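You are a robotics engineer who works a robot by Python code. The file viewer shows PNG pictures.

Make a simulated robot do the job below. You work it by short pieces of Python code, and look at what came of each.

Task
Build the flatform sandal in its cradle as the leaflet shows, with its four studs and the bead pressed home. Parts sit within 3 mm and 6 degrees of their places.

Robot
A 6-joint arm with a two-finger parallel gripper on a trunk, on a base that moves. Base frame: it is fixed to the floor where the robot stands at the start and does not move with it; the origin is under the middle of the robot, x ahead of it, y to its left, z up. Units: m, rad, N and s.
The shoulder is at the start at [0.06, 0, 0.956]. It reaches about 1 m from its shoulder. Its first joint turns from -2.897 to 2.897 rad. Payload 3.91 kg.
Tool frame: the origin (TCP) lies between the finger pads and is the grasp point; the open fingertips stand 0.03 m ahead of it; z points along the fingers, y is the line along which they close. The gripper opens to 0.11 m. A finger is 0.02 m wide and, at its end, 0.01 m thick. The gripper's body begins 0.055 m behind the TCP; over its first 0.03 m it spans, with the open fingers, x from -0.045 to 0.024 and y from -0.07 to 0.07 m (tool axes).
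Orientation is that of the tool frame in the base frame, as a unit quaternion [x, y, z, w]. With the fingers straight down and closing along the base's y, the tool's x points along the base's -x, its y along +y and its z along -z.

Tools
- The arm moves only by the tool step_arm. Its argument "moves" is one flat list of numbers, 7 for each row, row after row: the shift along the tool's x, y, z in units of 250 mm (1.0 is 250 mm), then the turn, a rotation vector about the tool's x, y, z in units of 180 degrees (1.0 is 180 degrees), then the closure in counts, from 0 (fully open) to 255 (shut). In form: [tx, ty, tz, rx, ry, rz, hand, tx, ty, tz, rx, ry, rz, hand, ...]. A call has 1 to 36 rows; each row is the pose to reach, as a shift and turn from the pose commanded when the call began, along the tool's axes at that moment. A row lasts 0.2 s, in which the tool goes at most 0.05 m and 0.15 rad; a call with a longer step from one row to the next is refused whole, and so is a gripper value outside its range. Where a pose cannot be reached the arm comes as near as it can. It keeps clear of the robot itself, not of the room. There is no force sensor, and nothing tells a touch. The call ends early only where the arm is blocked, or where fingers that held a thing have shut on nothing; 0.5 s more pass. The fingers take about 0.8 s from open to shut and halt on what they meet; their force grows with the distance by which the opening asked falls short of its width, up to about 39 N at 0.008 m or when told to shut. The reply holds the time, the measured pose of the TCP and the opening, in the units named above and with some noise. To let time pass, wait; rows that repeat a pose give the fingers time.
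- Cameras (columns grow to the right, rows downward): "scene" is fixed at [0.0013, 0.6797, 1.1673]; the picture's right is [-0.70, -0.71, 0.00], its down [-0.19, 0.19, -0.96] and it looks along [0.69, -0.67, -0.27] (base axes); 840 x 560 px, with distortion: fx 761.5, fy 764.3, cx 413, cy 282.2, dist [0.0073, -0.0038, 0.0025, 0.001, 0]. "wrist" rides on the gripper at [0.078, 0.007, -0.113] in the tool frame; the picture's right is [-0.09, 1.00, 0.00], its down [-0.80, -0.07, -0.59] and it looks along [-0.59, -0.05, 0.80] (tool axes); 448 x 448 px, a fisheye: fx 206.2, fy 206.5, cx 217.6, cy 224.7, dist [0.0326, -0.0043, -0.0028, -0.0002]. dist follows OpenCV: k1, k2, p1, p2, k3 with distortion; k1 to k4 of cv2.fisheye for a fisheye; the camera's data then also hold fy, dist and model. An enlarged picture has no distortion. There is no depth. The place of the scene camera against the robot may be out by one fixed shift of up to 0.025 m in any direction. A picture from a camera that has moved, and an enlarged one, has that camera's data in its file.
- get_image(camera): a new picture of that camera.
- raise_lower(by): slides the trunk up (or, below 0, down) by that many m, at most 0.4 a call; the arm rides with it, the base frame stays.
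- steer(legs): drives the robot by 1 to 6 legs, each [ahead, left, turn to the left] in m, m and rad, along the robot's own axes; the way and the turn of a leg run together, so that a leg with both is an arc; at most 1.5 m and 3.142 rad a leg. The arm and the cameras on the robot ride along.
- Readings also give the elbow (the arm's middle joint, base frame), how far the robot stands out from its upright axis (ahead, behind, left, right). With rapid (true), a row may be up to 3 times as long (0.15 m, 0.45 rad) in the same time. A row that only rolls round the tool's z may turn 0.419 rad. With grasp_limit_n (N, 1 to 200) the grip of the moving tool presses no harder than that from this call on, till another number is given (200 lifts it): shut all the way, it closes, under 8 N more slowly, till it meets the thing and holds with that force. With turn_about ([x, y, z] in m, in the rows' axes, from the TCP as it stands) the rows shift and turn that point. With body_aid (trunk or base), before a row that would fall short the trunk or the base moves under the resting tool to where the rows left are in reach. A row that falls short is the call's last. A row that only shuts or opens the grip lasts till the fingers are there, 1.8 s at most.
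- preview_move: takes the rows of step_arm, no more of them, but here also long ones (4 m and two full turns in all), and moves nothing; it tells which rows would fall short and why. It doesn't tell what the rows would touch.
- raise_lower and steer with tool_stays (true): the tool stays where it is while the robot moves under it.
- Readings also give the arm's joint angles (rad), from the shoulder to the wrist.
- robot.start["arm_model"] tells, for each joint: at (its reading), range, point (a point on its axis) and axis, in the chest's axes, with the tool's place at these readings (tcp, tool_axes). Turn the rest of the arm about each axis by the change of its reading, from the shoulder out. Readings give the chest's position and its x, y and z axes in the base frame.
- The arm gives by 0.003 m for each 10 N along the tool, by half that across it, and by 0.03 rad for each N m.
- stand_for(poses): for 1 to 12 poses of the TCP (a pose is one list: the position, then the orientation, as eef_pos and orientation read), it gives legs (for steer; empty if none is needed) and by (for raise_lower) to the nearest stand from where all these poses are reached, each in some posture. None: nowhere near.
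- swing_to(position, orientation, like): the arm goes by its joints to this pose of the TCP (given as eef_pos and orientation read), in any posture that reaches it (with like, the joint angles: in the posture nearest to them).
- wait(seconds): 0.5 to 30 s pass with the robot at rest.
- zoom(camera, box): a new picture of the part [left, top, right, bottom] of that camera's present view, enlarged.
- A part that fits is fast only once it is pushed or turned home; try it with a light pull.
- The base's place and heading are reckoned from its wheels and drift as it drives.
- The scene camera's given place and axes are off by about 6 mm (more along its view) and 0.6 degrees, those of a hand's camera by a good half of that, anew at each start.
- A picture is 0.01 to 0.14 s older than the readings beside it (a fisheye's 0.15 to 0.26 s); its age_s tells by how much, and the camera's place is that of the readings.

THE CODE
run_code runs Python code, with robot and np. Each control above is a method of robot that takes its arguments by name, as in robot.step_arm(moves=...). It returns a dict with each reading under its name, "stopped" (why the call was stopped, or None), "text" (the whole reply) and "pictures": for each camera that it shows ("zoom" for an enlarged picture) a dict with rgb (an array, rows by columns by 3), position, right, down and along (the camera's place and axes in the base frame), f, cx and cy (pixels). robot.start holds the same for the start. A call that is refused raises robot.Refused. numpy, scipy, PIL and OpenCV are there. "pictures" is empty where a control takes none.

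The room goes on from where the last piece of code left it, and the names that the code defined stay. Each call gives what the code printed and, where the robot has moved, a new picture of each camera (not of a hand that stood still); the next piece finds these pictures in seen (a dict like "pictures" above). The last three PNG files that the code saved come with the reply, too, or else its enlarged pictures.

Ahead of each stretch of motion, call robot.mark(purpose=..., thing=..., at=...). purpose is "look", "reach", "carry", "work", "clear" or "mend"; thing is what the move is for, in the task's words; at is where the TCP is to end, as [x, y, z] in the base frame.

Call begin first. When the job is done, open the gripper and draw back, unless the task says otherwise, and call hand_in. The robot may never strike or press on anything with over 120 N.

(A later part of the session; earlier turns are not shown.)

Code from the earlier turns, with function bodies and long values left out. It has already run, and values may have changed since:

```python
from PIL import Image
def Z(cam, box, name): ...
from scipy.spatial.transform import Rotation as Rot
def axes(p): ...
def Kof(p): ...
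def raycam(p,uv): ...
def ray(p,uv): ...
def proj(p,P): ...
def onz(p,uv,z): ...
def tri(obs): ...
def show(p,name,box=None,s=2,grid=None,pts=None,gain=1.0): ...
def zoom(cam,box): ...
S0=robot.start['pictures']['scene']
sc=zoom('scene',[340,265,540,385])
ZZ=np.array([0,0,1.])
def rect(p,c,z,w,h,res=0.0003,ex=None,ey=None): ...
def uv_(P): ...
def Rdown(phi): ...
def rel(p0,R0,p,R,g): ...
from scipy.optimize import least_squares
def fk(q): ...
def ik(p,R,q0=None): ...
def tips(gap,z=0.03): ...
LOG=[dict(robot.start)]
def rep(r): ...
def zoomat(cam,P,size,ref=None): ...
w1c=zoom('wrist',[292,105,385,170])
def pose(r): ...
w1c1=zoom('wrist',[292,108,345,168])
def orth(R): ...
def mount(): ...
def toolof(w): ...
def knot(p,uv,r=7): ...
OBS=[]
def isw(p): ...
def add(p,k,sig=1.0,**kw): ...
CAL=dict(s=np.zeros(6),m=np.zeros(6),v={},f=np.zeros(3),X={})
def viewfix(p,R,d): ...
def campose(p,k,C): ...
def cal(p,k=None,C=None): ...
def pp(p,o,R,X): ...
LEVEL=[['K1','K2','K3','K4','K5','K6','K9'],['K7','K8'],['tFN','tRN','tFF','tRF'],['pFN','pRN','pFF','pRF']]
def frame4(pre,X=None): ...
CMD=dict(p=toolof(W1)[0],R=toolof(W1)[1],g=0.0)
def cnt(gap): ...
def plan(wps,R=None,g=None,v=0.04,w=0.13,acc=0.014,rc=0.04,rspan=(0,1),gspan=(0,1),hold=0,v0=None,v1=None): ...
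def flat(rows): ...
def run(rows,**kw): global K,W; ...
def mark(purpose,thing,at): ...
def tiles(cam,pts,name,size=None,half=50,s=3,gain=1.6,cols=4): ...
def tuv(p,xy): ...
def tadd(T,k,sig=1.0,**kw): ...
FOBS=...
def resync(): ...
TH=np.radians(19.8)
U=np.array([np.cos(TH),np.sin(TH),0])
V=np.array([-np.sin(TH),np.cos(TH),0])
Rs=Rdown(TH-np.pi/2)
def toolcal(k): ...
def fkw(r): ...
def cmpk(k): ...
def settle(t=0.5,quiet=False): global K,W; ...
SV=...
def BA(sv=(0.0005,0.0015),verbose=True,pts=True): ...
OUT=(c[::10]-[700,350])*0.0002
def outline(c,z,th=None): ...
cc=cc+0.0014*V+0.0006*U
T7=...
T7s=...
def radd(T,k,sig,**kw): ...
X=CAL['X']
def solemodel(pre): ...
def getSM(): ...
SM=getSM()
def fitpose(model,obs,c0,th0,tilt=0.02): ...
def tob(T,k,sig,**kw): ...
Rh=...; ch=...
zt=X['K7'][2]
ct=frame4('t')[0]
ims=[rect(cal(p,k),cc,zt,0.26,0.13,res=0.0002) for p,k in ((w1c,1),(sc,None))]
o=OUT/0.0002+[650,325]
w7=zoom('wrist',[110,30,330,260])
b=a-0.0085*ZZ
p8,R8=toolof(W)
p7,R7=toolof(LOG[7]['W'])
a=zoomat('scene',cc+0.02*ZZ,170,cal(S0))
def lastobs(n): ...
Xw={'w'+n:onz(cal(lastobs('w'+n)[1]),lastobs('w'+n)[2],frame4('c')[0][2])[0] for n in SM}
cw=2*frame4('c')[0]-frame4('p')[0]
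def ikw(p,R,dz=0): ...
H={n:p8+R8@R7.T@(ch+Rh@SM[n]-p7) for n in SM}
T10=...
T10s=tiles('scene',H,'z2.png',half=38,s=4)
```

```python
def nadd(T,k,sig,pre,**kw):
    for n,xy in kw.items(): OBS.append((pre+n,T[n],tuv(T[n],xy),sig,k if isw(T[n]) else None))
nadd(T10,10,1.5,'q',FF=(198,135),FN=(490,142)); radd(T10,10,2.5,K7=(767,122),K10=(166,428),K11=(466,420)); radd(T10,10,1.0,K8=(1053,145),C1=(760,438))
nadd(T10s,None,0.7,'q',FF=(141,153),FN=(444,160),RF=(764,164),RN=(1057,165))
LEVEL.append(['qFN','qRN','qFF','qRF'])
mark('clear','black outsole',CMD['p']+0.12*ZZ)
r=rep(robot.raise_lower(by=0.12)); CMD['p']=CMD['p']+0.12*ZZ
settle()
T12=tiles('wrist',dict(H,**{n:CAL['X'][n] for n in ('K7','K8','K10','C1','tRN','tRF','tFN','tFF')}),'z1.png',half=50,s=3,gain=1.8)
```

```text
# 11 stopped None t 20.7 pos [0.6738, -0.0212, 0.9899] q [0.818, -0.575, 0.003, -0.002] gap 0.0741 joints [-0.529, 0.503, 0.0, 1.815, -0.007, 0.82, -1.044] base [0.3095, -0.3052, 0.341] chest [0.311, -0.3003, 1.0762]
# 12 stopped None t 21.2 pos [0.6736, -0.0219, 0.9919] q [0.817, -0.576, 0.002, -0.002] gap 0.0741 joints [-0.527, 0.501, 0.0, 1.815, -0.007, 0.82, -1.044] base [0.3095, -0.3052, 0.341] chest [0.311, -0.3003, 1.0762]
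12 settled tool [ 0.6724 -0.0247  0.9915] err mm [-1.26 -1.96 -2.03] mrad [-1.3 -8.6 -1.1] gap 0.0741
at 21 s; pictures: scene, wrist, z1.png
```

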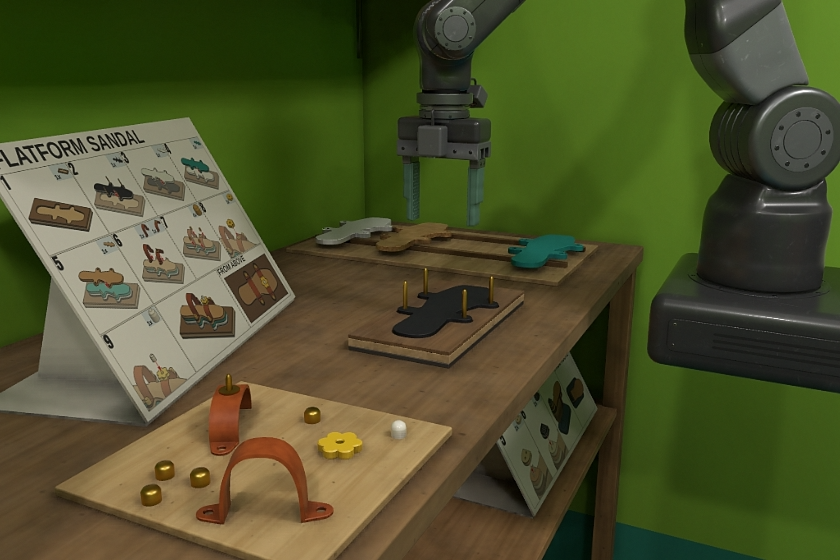

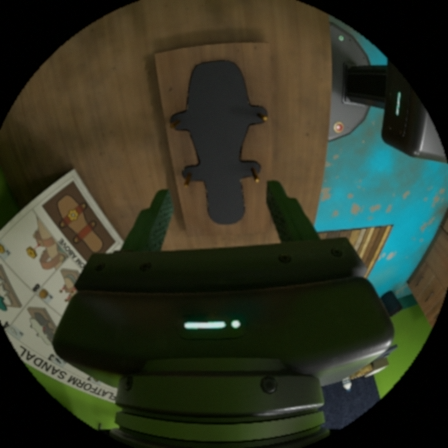

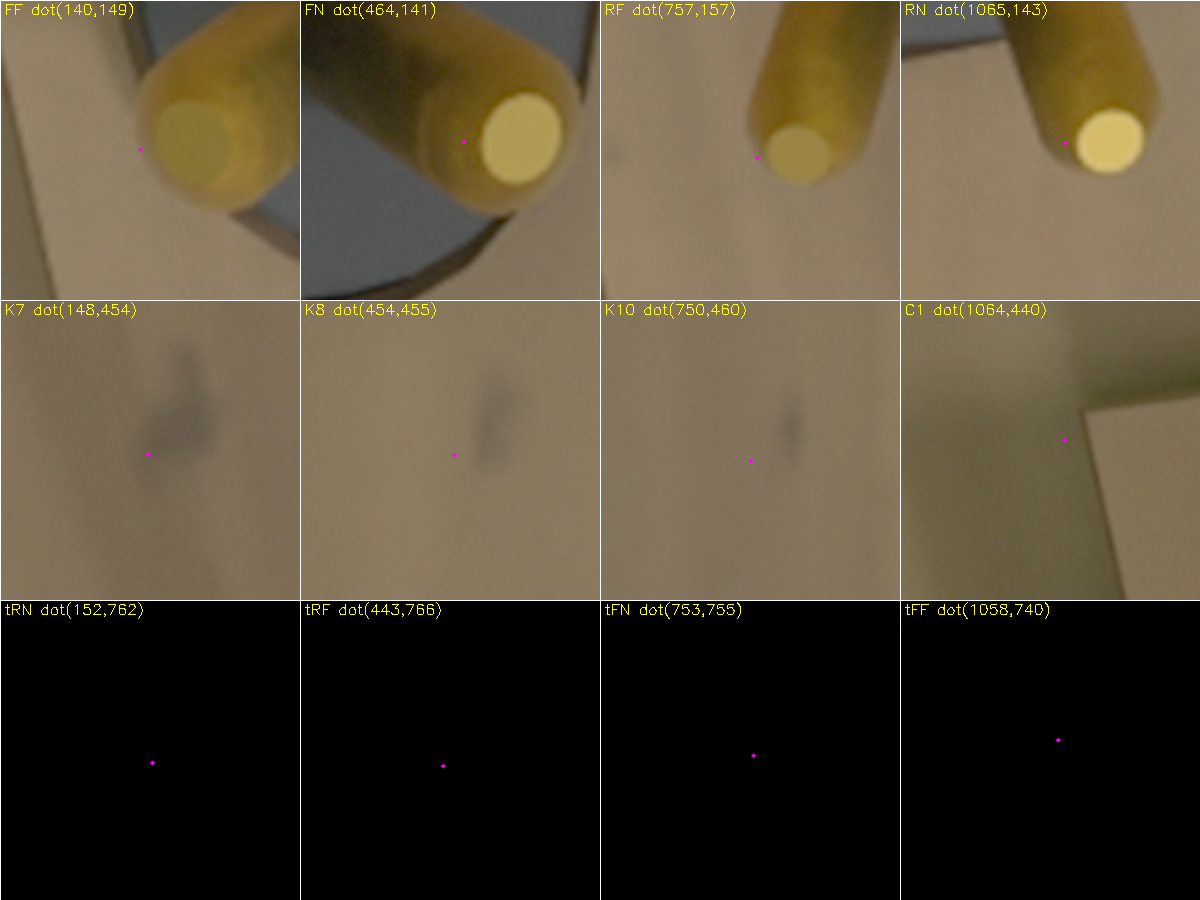

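```python
nadd(T12,12,1.0,'q',FF=(192,142),FN=(521,138),RF=(797,154),RN=(1110,141)); radd(T12,12,1.5,K7=(184,424),K8=(494,423),K10=(790,431)); radd(T12,12,1.0,C1=(1083,410))
def ftiles(name,corners=((-1,-1),(1,-1),(-1,1),(1,1))):
    p,R=toolof(W); g=LOG[K]['finger_gap']
    return tiles('scene',{c:p+R@[c[0]*0.0098,c[1]*(g/2+0.0009),0.03] for c in corners},name,half=38,s=4)
def tiles_(cam,pts,name,**kw):
    keys=list(pts); T=tiles0(cam,{str(k):v for k,v in pts.items()},name,**kw); return {k:T[str(k)] for k in keys}
tiles0=tiles; tiles=tiles_
F12=ftiles('z1.png')
```

```text
at 21 s; pictures: z1.png
```

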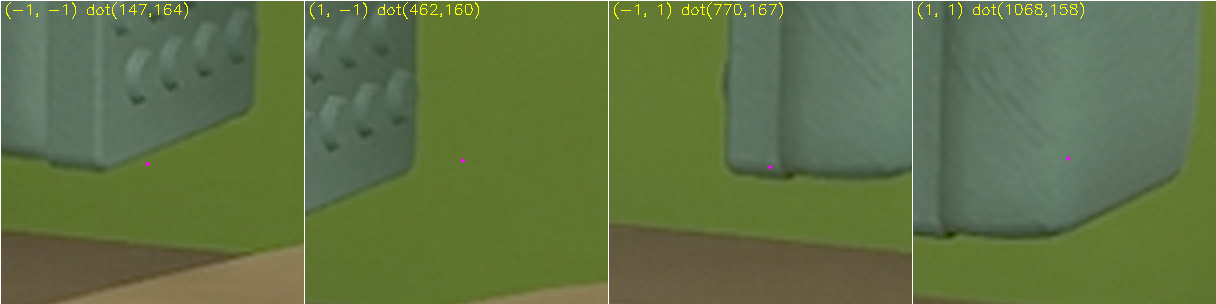

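```python
def fadd(F,k,d):
    for c,xy in d.items(): FOBS.append((F[c],tuv(F[c],xy),c[0],c[1],LOG[k]['finger_gap'],LOG[k]['W'],k))
fadd(F12,12,{(-1,-1):(103,171),(1,-1):(414,168),(-1,1):(728,174)})
MT,MR=mount(); print(MT)
BA(sv=(0.0011,0.002),pts='q')
for k in (1,2,5,7,10,12): cmpk(k)
for n in 'tcq': print(frame4(n))
for k in (5,7,10,12): print(k,'true-cmd',np.round((toolcal(k)[0]-LOG[k]['cmd']['p'])*1000,2))
```

```text
[ 0.0788  0.0069 -0.1133]
cost 26.01474077093584 n 340 153
s [-1.47  3.67 -8.88  3.82  3.75  7.01] +- [2.23 2.13 1.24 1.09 0.93 1.57]
m [-0.08  2.32  1.45  6.03 -3.11  0.89] +- [0.3  0.33 0.42 1.57 1.56 1.24]
f [-0.21  0.93 -0.  ] +- [0.09 0.13 0.3 ]
view 3 [-0.09 -0.59  3.44 -1.27 -0.41  1.59]
view 4 [-1.16 -0.53  0.07 -0.27  0.57  0.44]
view 5 [-1.35 -0.49 -0.14  0.16 -0.41  0.34]
view 7 [ 0.61 -0.13  0.27 -0.12 -0.15  0.2 ]
view 10 [ 0.26  0.68  0.76  0.1  -0.76 -1.21]
view 12 [ 1.4   0.87 -0.54  1.06  0.08  0.98]
qFF [ 0.7331 -0.0516  0.8822] +- [0.56 0.56 0.57]
qFN [ 0.6403 -0.0851  0.8823] +- [0.59 0.56 0.56]
qRF [0.705  0.0149 0.8822] +- [0.63 0.64 0.58]
qRN [ 0.6248 -0.014   0.8823] +- [0.65 0.64 0.58]
finger res [-1.2  1.  -0.4  0.8 -1.   1.1 -0.1  0.   1.2 -0.  -0.9  0.2]
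1 cam [ 0.67 -0.4  -0.02] [ 0.2 -0.5 -2.2]
1 read [ 0.28 -0.37  0.72] [-0.5  0.3 -1.4]
1 fk [-0.22 -0.98 -0.1 ] [-0.5  1.  -0.5]
   true [ 0.7482 -0.3149  1.1592] [   -1.7     0.2 -1000. ]
2 cam [-1.28  0.4   0.72] [0.5 2.5 0.2]
2 read [-0.94  0.92  1.35] [-1.8  0.4 -1.3]
2 fk [-1.84  0.68  1.74] [ 0.6  1.1 -1.1]
   true [ 0.9051 -0.3532  0.9342] [   -2.4     1.3 -1000. ]
5 cam [1.33 0.48 0.14] [-0.2  0.4 -0.3]
5 read [ 0.09 -0.41 -0.18] [ 1.1 -1.2  1.5]
5 fk [0.29 0.54 1.1 ] [-0.5 -2.1  0.7]
   true [ 0.9042 -0.3519  0.8738] [    8.3     2.  -1000. ]
7 cam [-0.61  0.15 -0.25] [ 0.1  0.1 -0.2]
7 read [-0.53 -0.6  -1.36] [1.3 0.1 1. ]
7 fk [-0.62  0.35 -1.22] [ 0.9 -0.8 -1.6]
   true [ 0.674  -0.0238  0.8871] [    5.6    -0.3 -1000. ]
10 cam [-0.43 -0.71 -0.75] [-0.1  0.8  1.2]
10 read [-0.24  0.22 -0.56] [-0.5  0.6 -1.5]
10 fk [-1.27  0.12 -1.9 ] [-2.1  1.7  1.3]
   true [ 0.6734 -0.023   0.8715] [    7.8     0.3 -1000. ]
12 cam [-1.32 -0.97  0.46] [-1.1 -0.1 -1. ]
12 read [-0.31  1.18  0.78] [ 1.1  2.5 -1.7]
12 fk [-0.39  0.42  0.51] [-0.   0.7 -1. ]
   true [ 0.6739 -0.0231  0.9911] [    8.1    -0.2 -1000. ]
(array([ 0.7878, -0.4058,  0.8465]), np.float64(17.733322170805707), np.float64(19.837131725930426), np.float64(19.854436835726787), np.float64(0.07230546760310724), np.float64(0.09877354048482145), np.float64(0.08515114318510394))
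(array([ 1.0296, -0.3178,  0.8467]), np.float64(17.511444145821173), np.float64(19.825988868073328), np.float64(19.81676700200285), np.float64(0.07229438381674289), np.float64(0.09904057442740873), np.float64(0.08531587234112756))
(array([ 0.6758, -0.034 ,  0.8823]), np.float64(17.57326117296205), np.float64(19.797800241626856), np.float64(19.822695960587858), np.float64(0.07214685585608846), np.float64(0.09870219841039975), np.float64(0.08516475328104886))
5 true-cmd [0.2  0.35 0.58]
7 true-cmd [-0.13 -0.11 -1.94]
10 true-cmd [-0.2  -0.31 -2.04]
12 true-cmd [ 0.26 -0.37 -2.38]
at 21 s; pictures: none, as the robot has not moved
```

```python
cw=np.array([1.1510,-0.2728,0.8466]); gw=cw+0.0105*V+0.0012*U; gw[2]=0.895
mark('reach','white layer',gw)
rows=plan([gw+0.035*ZZ-0.01*U,gw],Rs,v=0.045,v1=0.007,rc=0.06)
print(robot.preview_move(moves=flat(rows))['text'])
r=run(rows); settle()
Hw={n:cw+Rot.from_euler('z',TH).apply(SM[n]) for n in SM}
T=tiles('wrist',dict(Hw,**{n:CAL['X'][n] for n in ('cFF','cFN','cRF','cRN')}),'z1.png',half=75,s=2,gain=1.5)
F=ftiles('z2.png')
```

```text
every row is in reach
# 13 stopped None t 25.7 pos [1.1475, -0.2624, 0.8972] q [0.818, -0.576, 0.002, -0.002] gap 0.0741 joints [0.23, 1.442, 0.0, 0.209, 0.0, 1.482, -1.808] base [0.3095, -0.3052, 0.341] chest [0.3128, -0.3002, 1.0764]
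17 rows; tool [ 1.1484 -0.2625  0.8967] err mm [-0.2   0.02  1.67] mrad [ 0.5 -4.8 -0.5]
# 14 stopped None t 26.2 pos [1.1477, -0.2624, 0.8973] q [0.818, -0.576, 0.002, -0.002] gap 0.0741 joints [0.23, 1.442, 0.0, 0.209, 0.0, 1.484, -1.808] base [0.3095, -0.3052, 0.341] chest [0.3129, -0.3002, 1.0764]
14 settled tool [ 1.1486 -0.2625  0.8967] err mm [0.01 0.03 1.67] mrad [ 0.6 -4.9 -0.5] gap 0.0741
at 26 s; pictures: scene, wrist, z1.png, z2.png
```

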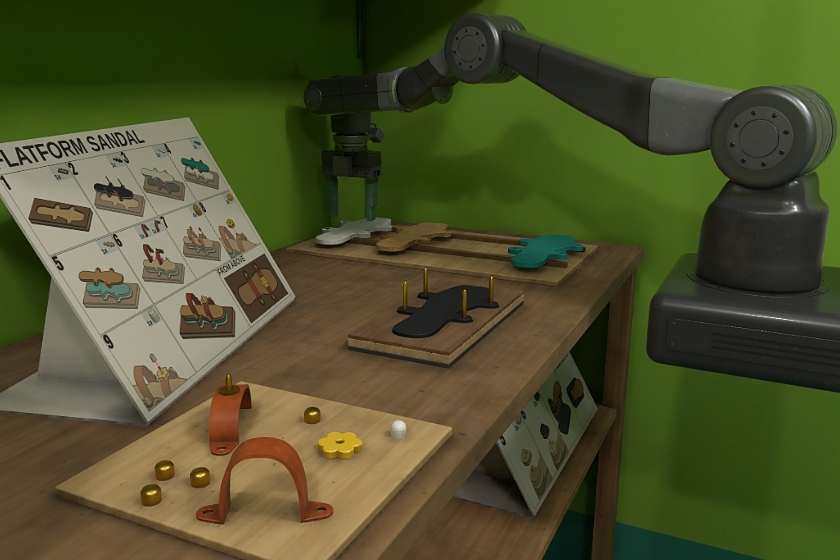

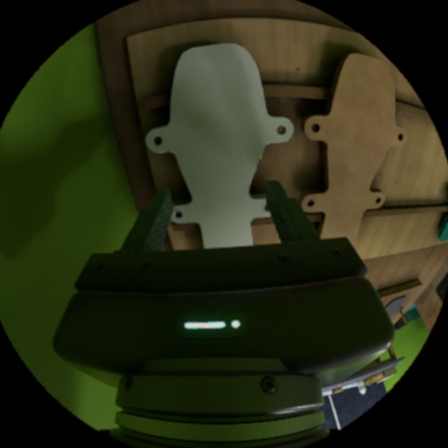

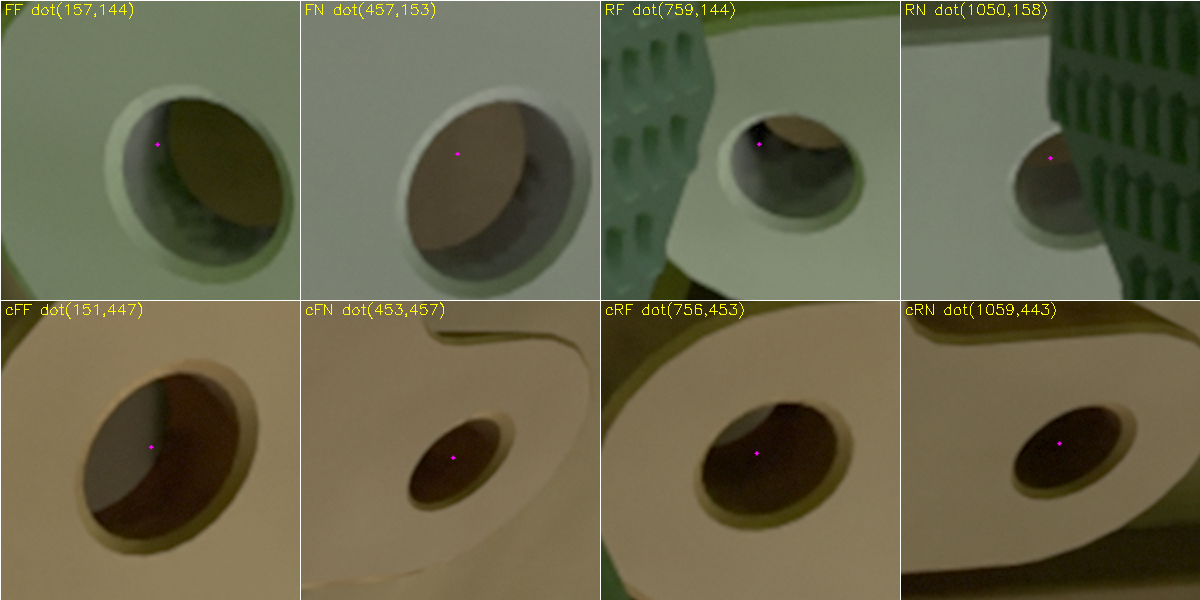

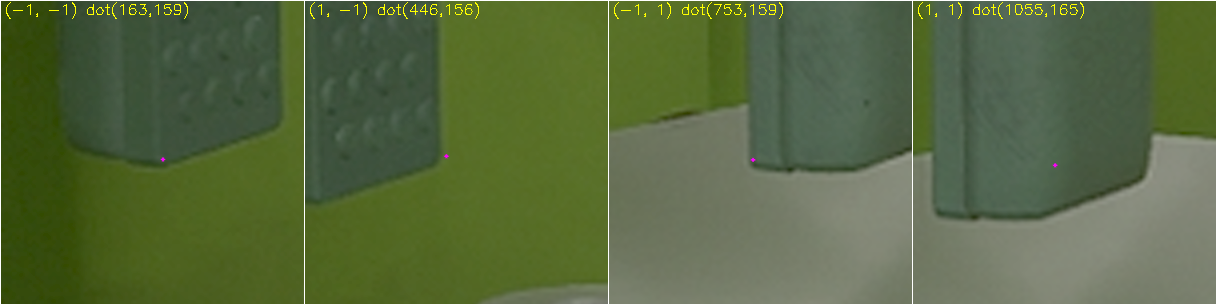

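```python
nadd(T,14,1.2,'w',FF=(198,183),FN=(493,191),RF=(791,172)); radd(T,14,1.2,cFF=(166,457),cFN=(460,461),cRF=(773,465),cRN=(1074,449))
fadd(F,14,{(-1,-1):(161,167),(1,-1):(440,164),(-1,1):(750,169)})
LEVEL.append(['wFN','wFF','wRF'])
MT,MR=mount(); BA(sv=(0.0009,0.0015),pts='w'); cmpk(14)
X=CAL['X']
cw=np.mean([X['w'+n]-Rot.from_euler('z',TH).apply(SM[n]) for n in ('FF','FN','RF')],0); print(cw)
CMD['R']=Rot.from_rotvec([0,-0.0065,0]).as_matrix()@CMD['R']; CMD['p']=toolcal(14)[0]
gw=cw+0.0105*V+0.0012*U+0.024*ZZ; print(gw,gw-CMD['p'])
mark('reach','white layer',gw)
rows=plan([gw],Rs,v=0.012,acc=0.005); rows+=[(gw,Rs,255.)]
r=run(rows,grasp_limit_n=20)
a=zoomat('scene',cw+0.02*ZZ,140,cal(S0)); show(a,'z1.png',s=1.5,gain=1.8)
```

```text
cost 30.27074052712569 n 375 168
s [-1.25  2.91 -9.05  3.5   3.87  7.28] +- [1.77 1.76 1.16 0.99 0.79 1.3 ]
m [-0.07  2.54  1.49  6.82 -2.55  0.52] +- [0.24 0.3  0.37 1.32 1.25 1.11]
f [-0.22  0.9  -0.  ] +- [0.09 0.11 0.3 ]
view 4 [-1.22 -0.46  0.18 -0.18  0.46  0.44]
view 5 [-1.36 -0.4  -0.02  0.15 -0.27  0.47]
view 7 [ 0.55 -0.29  0.32 -0.16 -0.13  0.12]
view 10 [ 0.23  0.51  0.83  0.03 -0.48 -1.09]
view 12 [ 1.3   0.82 -0.49  0.94 -0.05  0.79]
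view 14 [ 0.37  0.07 -0.56 -0.59 -0.14 -0.57]
wFF [ 1.2067 -0.2895  0.847 ] +- [0.71 0.61 0.61]
wFN [ 1.1138 -0.3231  0.847 ] +- [0.62 0.53 0.6 ]
wRF [ 1.1783 -0.2231  0.847 ] +- [0.68 0.6  0.6 ]
finger res [-0.1  0.   1.2 -0.  -0.9  0.4 -0.6 -0.2  0.5 -0.3 -0.4 -0.5]
14 cam [-0.43 -0.01  0.6 ] [0.6 0.1 0.6]
14 read [-1.19  0.06  1.15] [ 0.9 -0.5 -0.5]
14 fk [-1.41  1.49 -0.31] [0.3 0.8 1.2]
   true [ 1.1489 -0.2625  0.8962] [    5.1     0.  -1000. ]
[ 1.1493 -0.2719  0.847 ]
[ 1.1468 -0.2616  0.871 ] [-0.0021  0.0009 -0.0252]
# 15 stopped None t 29.0 pos [1.1461, -0.2627, 0.87] q [0.818, -0.575, -0.001, 0.001] gap 0.0588 joints [0.23, 1.475, 0.0, 0.211, 0.0, 1.457, -1.806] base [0.3095, -0.3052, 0.341] chest [0.3129, -0.3002, 1.0764]
6 rows; tool [ 1.1453 -0.2633  0.8701] err mm [-1.54 -1.7  -0.92] mrad [-0.5  5.  -0.2]
at 29 s; pictures: scene, wrist, z1.png
```

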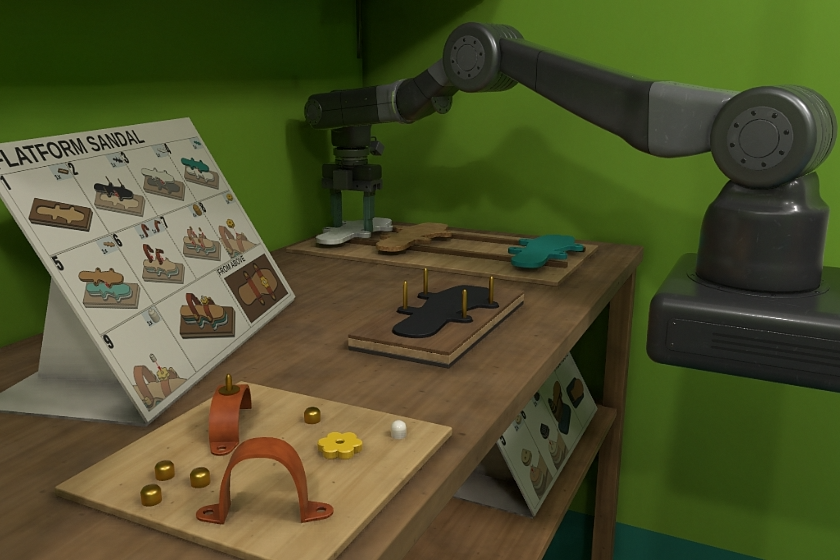

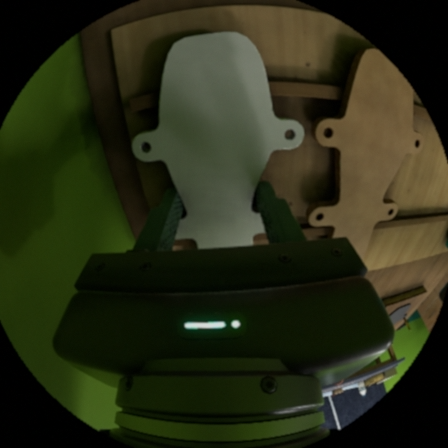

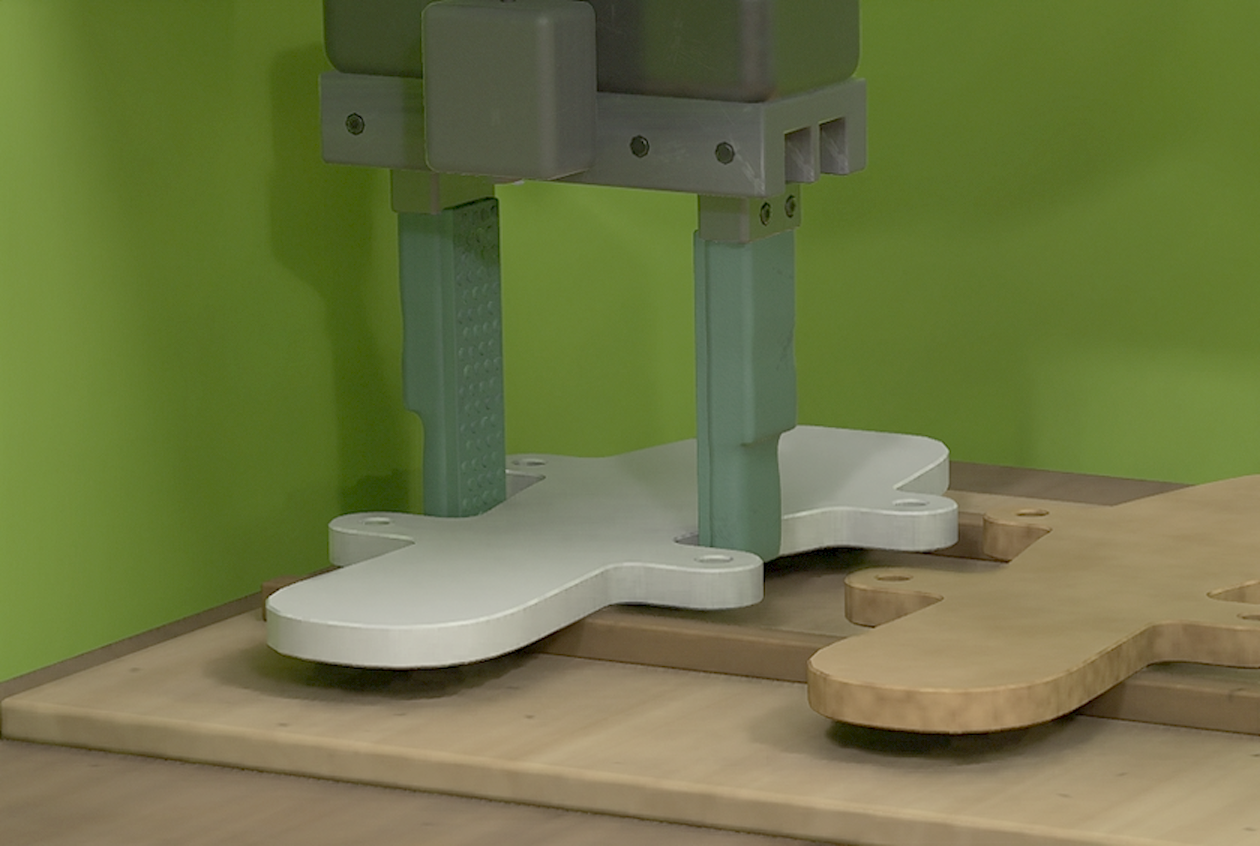

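```python
def hoverlayer(name,z=0.9205):
    cq=frame4('q')[0]; g=cq+0.0105*V+0.0012*U; g[2]=z
    a=CMD['p'].copy(); a[2]=0.925; b=g.copy(); b[2]=0.95
    mark('carry',name+' onto the pins',g)
    rows=plan([a,b,g],Rs,v=0.042,acc=0.006)
    t=robot.preview_move(moves=flat(rows))['text']; assert 'every row' in t,t
    run(rows); settle(quiet=True)
def looklayer():
    global T,Ts,Hh
    p,R=toolof(W); c=p-0.0105*V-0.0012*U-0.0235*ZZ
    Hh={n:c+Rot.from_euler('z',TH).apply(SM[n]) for n in SM}
    T=tiles('wrist',dict(FF=Hh['FF'],FN=Hh['FN'],**{n:CAL['X'][n] for n in ('K7','K8','K10','C1','qFF','qFN')}),'z1.png',half=100,s=1.5,gain=1.6)
    Ts=tiles('scene',Hh,'z2.png',half=38,s=4)
    a=zoomat('scene',c-0.01*ZZ,150,cal(S0)); show(a,'z3.png',s=1.5,gain=1.6)
hoverlayer('white layer'); looklayer()
```

```text
# 16 stopped None t 34.3 pos [0.674, -0.0233, 0.9202] q [0.818, -0.575, -0.001, 0.001] gap 0.0588 joints [-0.522, 0.66, 0.0, 1.855, 0.002, 0.628, -1.056] base [0.3095, -0.3052, 0.341] chest [0.3114, -0.2992, 1.0761]
21 rows; tool [ 0.6729 -0.0246  0.9206] err mm [-0.36 -0.82  0.06] mrad [-1.5  3.1 -0.8]
17 settled tool [ 0.6729 -0.0248  0.9202] err mm [-0.27 -1.06 -0.27] mrad [-1.8  3.1 -0.7] gap 0.0588
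at 35 s; pictures: scene, wrist, z1.png, z2.png, z3.png
```

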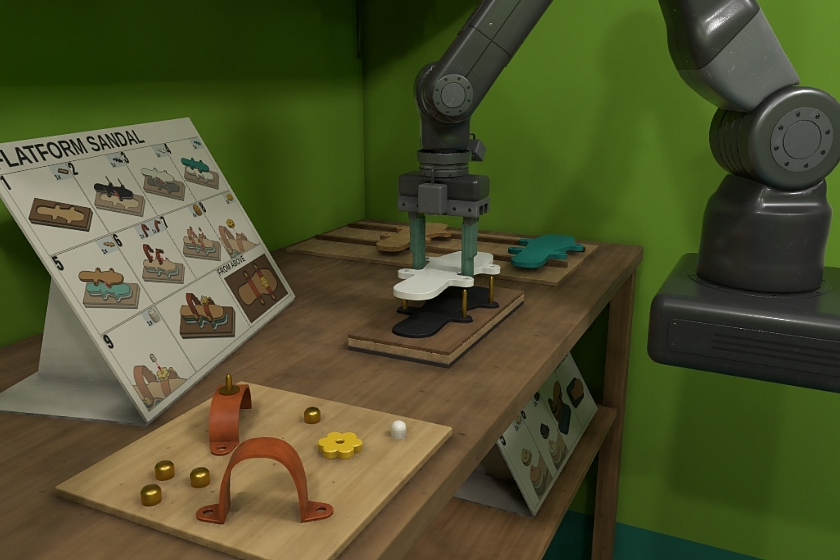

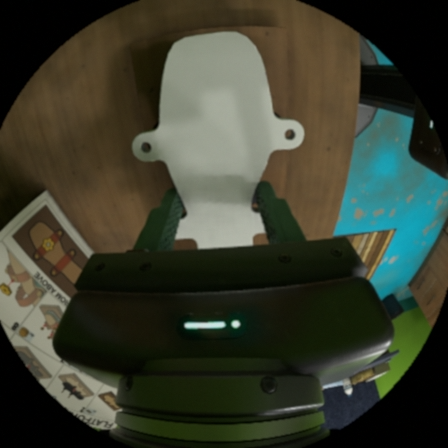

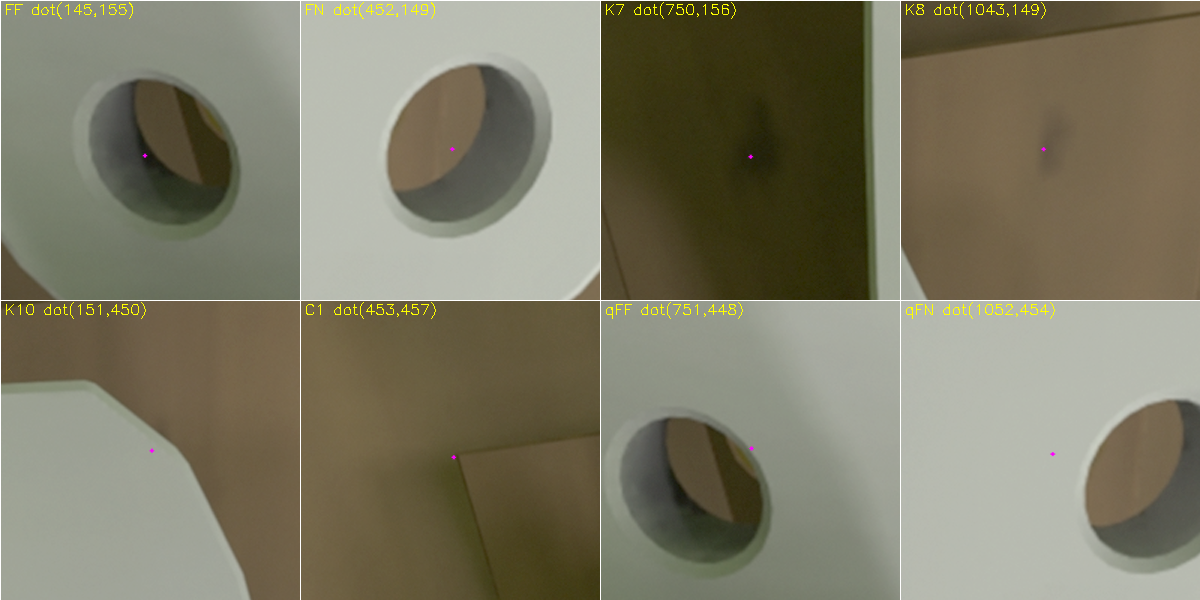

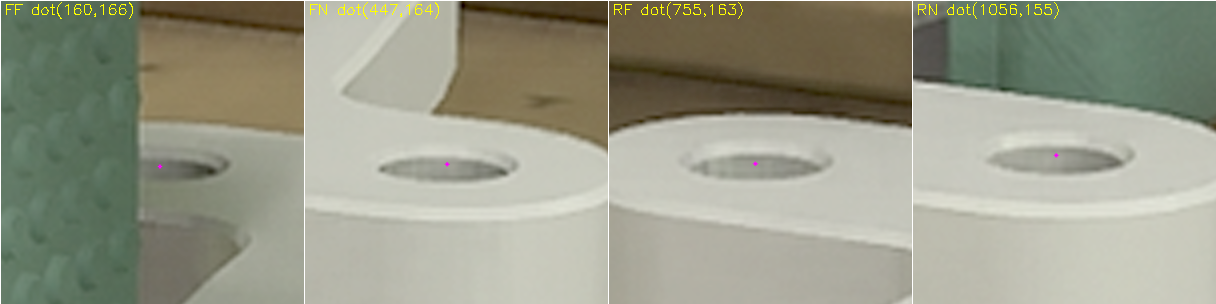

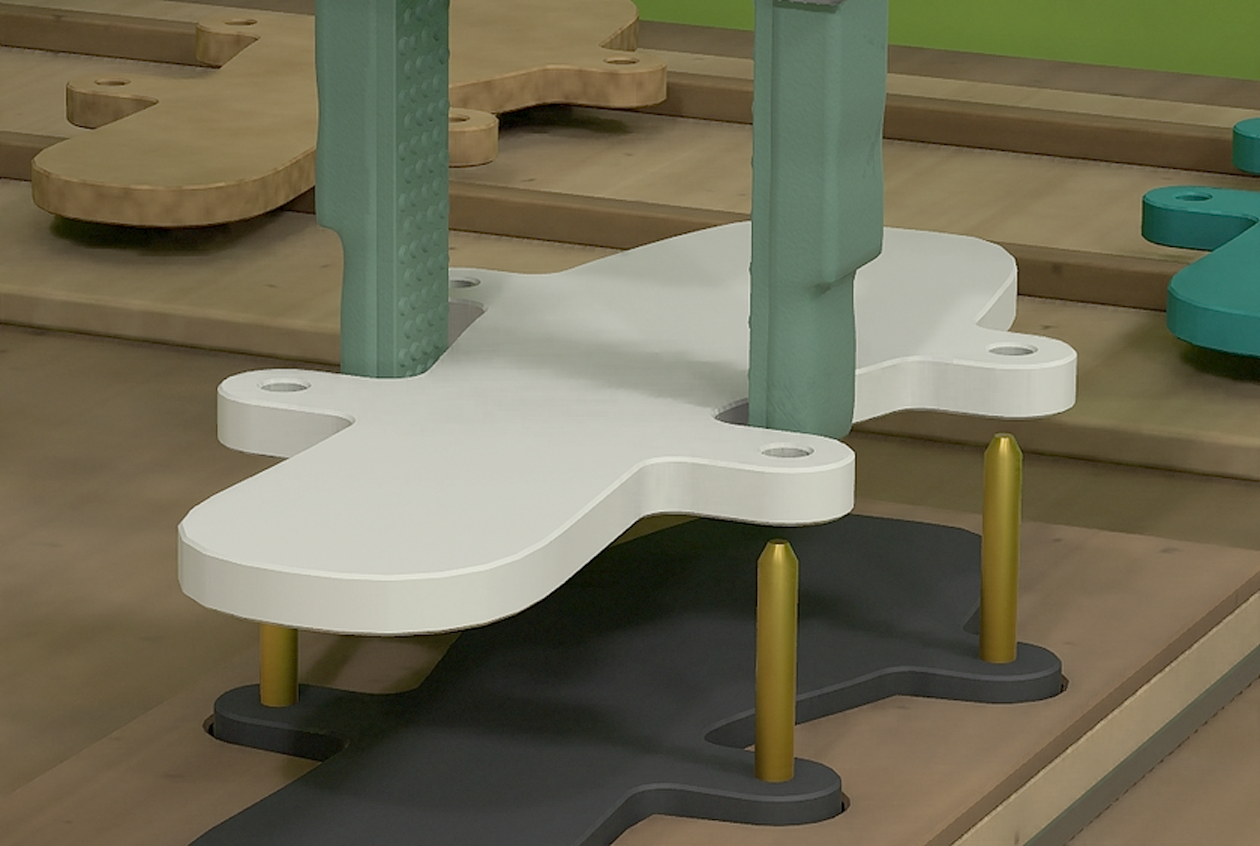

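```python
def locview(k,obs,sv=(0.0009,0.0015)):
    # localise one wrist view on known landmarks
    def f(d):
        C=dict(CAL,v={k:d}); return np.concatenate([(pp(p,*campose(p,k,C),CAL['X'][n])-uv)/s for n,p,uv,s in obs]+[d/np.r_[[sv[0]]*3,[sv[1]]*3]])
    s=least_squares(f,np.zeros(6),x_scale=0.001); CAL['v'][k]=s.x; print('view',k,np.round(s.x*1000,2),'res',np.round(s.fun[:-6],1))
def tloc(T,k,sig=2,**kw): locview(k,[(n,T[n],tuv(T[n],xy),sig) for n,xy in kw.items()])
tloc(T,K,K7=(760,150),K8=(1053,143),C1=(457,455))
ch,thh,Rh=fitpose(SM,tob(T,K,2,FF=(156,154),FN=(465,145))+tob(Ts,None,.7,FN=(445,162),RF=(756,160),RN=(1059,153)),Hh['FF'],TH)
cq=frame4('q')[0]; print('offset U,V,z',(ch-cq)@U*1000,(ch-cq)@V*1000,(ch-cq)[2]*1000, 'tip depth',ch[2]-(toolcal(K)[0][2]-0.03)); cmpk(K)
```

```text
view 17 [ 0.61  0.44 -0.12  0.32 -0.42 -0.27] res [-0.3  0.5 -0.5  0.1  0.6 -0.8]
fit c [ 0.6754 -0.035   0.8969] yaw 19.95 tilt mrad [ 1.1 -1. ] res [ 0.1  0.5  1.  -0.9  0.   0.3 -0.6  0.1 -0.6 -0.1] sd [0.09 0.09 0.1  2.83 2.27 1.56]
offset U,V,z -0.5953482565024454 -0.7981322628214244 14.420156579522114 tip depth 0.006744714062705048
17 cam [-0.68 -0.48  0.11] [-0.3  0.4  0.3]
17 read [ 0.47  0.87 -0.33] [1.  0.1 0.8]
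17 fk [-0.19  1.03 -0.32] [-0.8  0.1 -0.6]
   true [ 0.6736 -0.0244  0.9201] [   -2.7    -1.5 -1000. ]
at 35 s; pictures: none, as the robot has not moved
```

```python
def lowerlayer(name,ch,thh,ztop):
    cq,_,a1,a2=frame4('q')[:4]; d=(cq-ch)*[1,1,0]
    R=Rot.from_euler('z',np.radians((a1+a2)/2)-thh).as_matrix()@CMD['R']
    a=CMD['p']+d-0.003*ZZ; b=CMD['p']+d+(ztop-ch[2])*ZZ
    mark('carry',name+' onto the pins',b)
    run(plan([a,b],R,v=0.007,v0=0.0012,v1=0.003,rspan=(0,0.08),rc=0.002)); settle(quiet=True)
    a=zoomat('scene',cq-0.015*ZZ,160,cal(S0)); show(a,'z3.png',s=1.5,gain=1.6)
lowerlayer('white layer',ch,thh,0.8538)
```

```text
# 18 stopped None t 37.3 pos [0.6741, -0.0225, 0.8783] q [0.818, -0.575, -0.001, 0.001] gap 0.0588 joints [-0.525, 0.764, 0.0, 1.864, 0.002, 0.517, -1.054] base [0.3095, -0.3052, 0.341] chest [0.3115, -0.299, 1.0761]
11 rows; tool [ 0.673  -0.0229  0.8776] err mm [-0.52 -0.01  0.15] mrad [-0.   3.6  1.2]
19 settled tool [ 0.6731 -0.023   0.8775] err mm [-0.42 -0.2   0.06] mrad [0.  3.7 1. ] gap 0.0588
at 38 s; pictures: scene, wrist, z3.png
```

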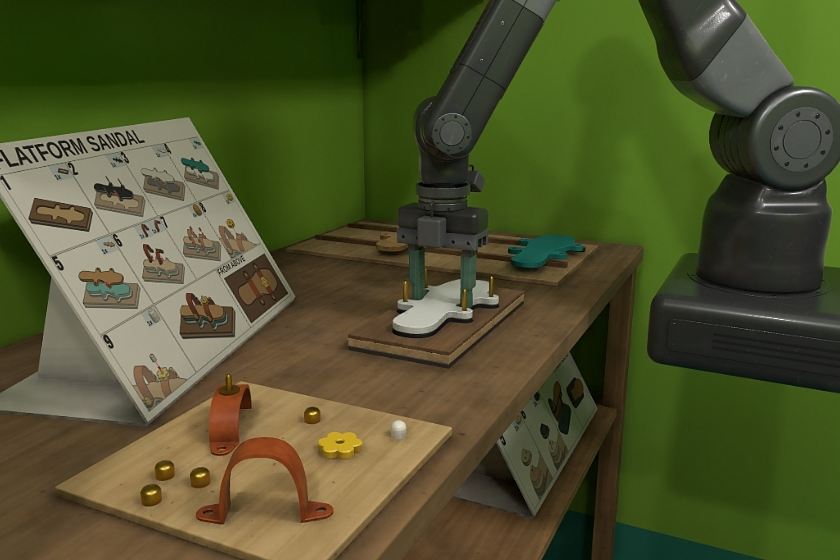

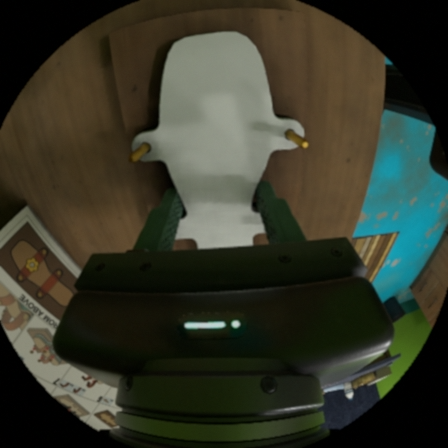

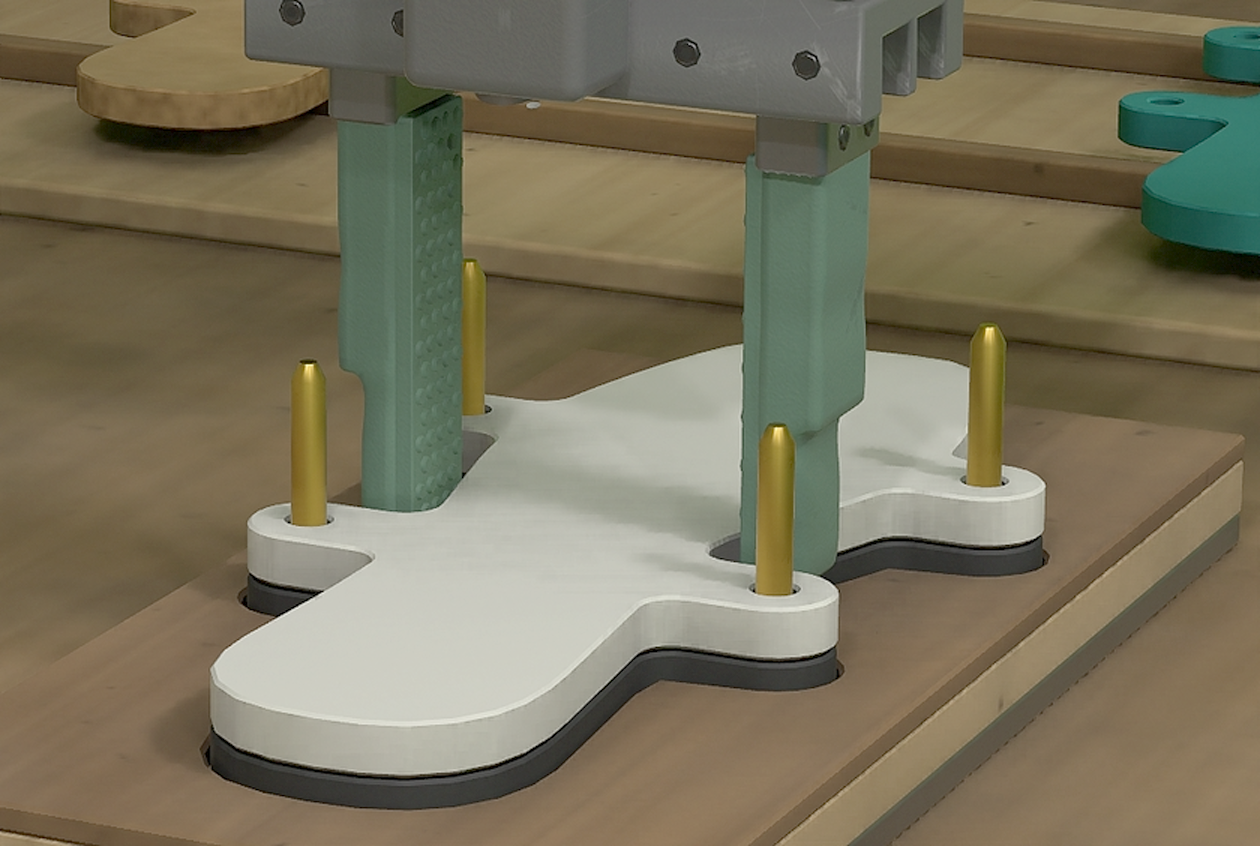

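```python
def release(thing,gap):
    mark('clear',thing,CMD['p']); run([(CMD['p'],CMD['R'],cnt(gap))])
def reachlayer(name,pre):
    c=frame4(pre)[0]; g=c+0.0105*V+0.0012*U+0.024*ZZ
    a=CMD['p'].copy(); a[2]=0.955; b=g.copy(); b[2]=0.935
    mark('reach',name,g)
    rows=plan([a,b,g],Rs,v=0.045,v0=0.01,v1=0.005,rc=0.035)
    t=robot.preview_move(moves=flat(rows))['text']; assert 'every row' in t,t
    run(rows); settle(quiet=True)
    a=zoomat('scene',c+0.02*ZZ,140,cal(S0)); show(a,'z1.png',s=1.2,gain=1.8)
    return tiles('wrist',{pre+n:CAL['X'][pre+n] for n in ('FF','FN')},'z2.png',half=100,s=1.5,cols=2)
release('white layer',0.074)
CMD['R']=Rot.from_rotvec([0,0.003,0]).as_matrix()@CMD['R']
T=reachlayer('teal layer','t')
```

```text
# 20 stopped None t 38.6 pos [0.6734, -0.0224, 0.8773] q [0.818, -0.575, 0.0, 0.002] gap 0.0738 joints [-0.525, 0.766, 0.0, 1.862, 0.002, 0.517, -1.054] base [0.3095, -0.3052, 0.341] chest [0.3115, -0.2991, 1.0761]
1 rows; tool [ 0.6728 -0.0232  0.8782] err mm [-0.72 -0.35  0.76] mrad [-2.2  2.4  0.5]
# 21 stopped None t 43.3 pos [0.785, -0.396, 0.8713] q [0.818, -0.576, 0.0, 0.0] gap 0.0738 joints [0.454, 0.813, 0.0, 1.766, 0.0, 0.562, -2.03] base [0.3095, -0.3052, 0.341] chest [0.3125, -0.3025, 1.0755]
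18 rows; tool [ 0.7856 -0.3962  0.8704] err mm [ 0.24 -0.75 -0.42] mrad [ 0.8  1.8 -2.1]
22 settled tool [ 0.7856 -0.3962  0.8704] err mm [ 0.24 -0.74 -0.42] mrad [ 0.9  1.8 -2.1] gap 0.0738
at 44 s; pictures: scene, wrist, z1.png, z2.png
```

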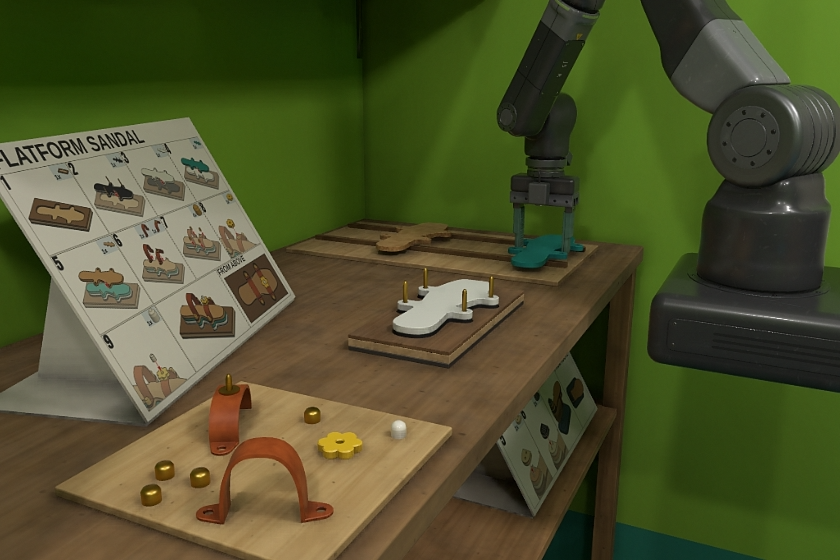

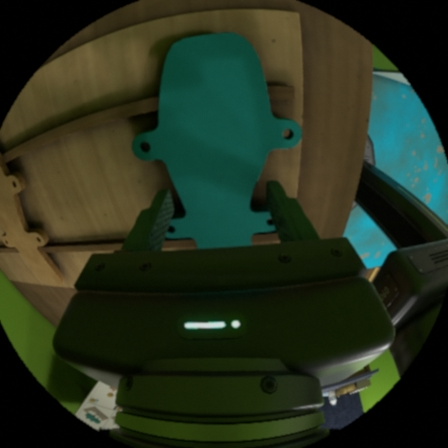

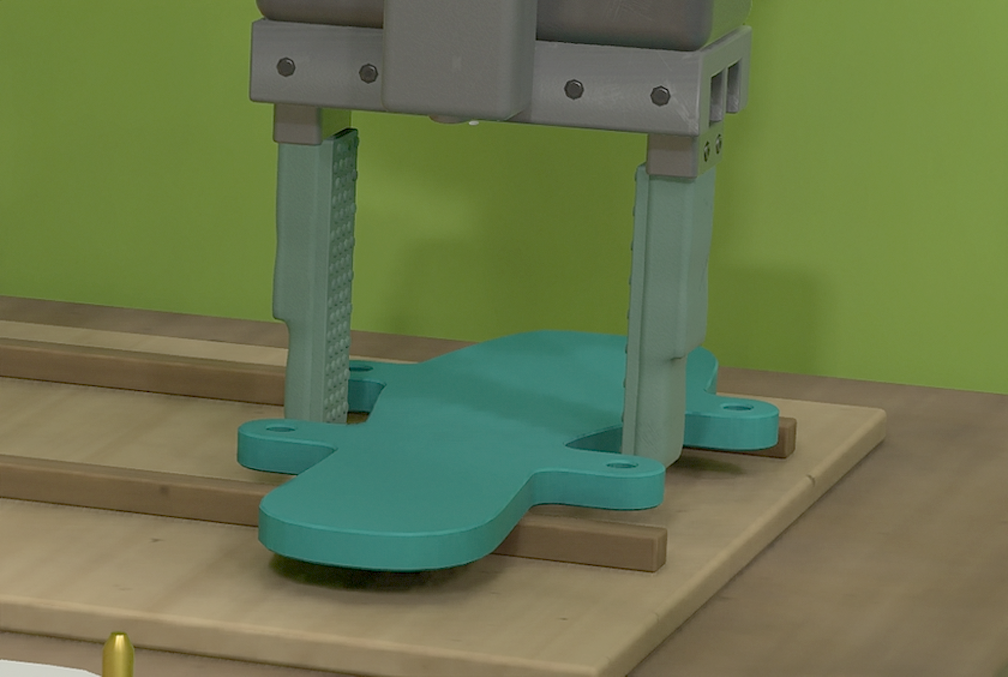

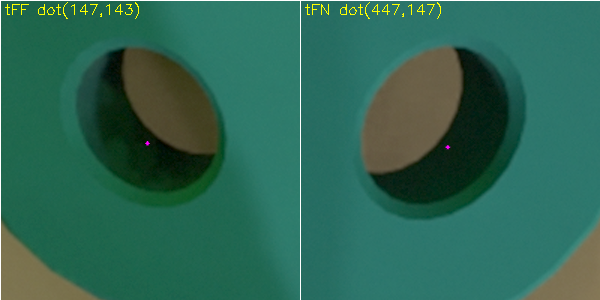

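```python
radd(T,K,1.5,tFF=(143,122),tFN=(440,127))
Q=tiles('scene',{n:CAL['X']['q'+n] for n in SM},'zq.png',half=38,s=4)
mark('reach','teal layer',CMD['p']); r=run([(CMD['p'],CMD['R'],255.)],grasp_limit_n=20)
assert 0.055<r['finger_gap']<0.062
hoverlayer('teal layer'); looklayer()
Image.fromarray(np.vstack([np.array(Image.open('z2.png')),np.array(Image.open('zq.png'))])).save('z2.png')
```

```text
# 23 stopped None t 45.1 pos [0.7855, -0.3958, 0.8713] q [0.818, -0.575, 0.002, 0.001] gap 0.059 joints [0.452, 0.813, 0.0, 1.768, -0.005, 0.559, -2.026] base [0.3095, -0.3052, 0.341] chest [0.3124, -0.3024, 1.0755]
1 rows; tool [ 0.7856 -0.3963  0.8717] err mm [ 0.27 -0.83  0.83] mrad [-1.3 -2.5 -0. ]
# 24 stopped None t 49.7 pos [0.6718, -0.023, 0.9194] q [0.818, -0.575, 0.002, 0.001] gap 0.059 joints [-0.527, 0.658, 0.0, 1.859, -0.003, 0.627, -1.049] base [0.3095, -0.3052, 0.341] chest [0.3112, -0.2995, 1.0765]
18 rows; tool [ 0.6733 -0.0236  0.9214] err mm [0.05 0.21 0.92] mrad [-2.  -1.8 -0.4]
25 settled tool [ 0.6733 -0.0236  0.9214] err mm [0.04 0.16 0.89] mrad [-2.4 -1.6 -0.4] gap 0.059
at 50 s; pictures: scene, wrist, z1.png, z3.png, z2.png
```

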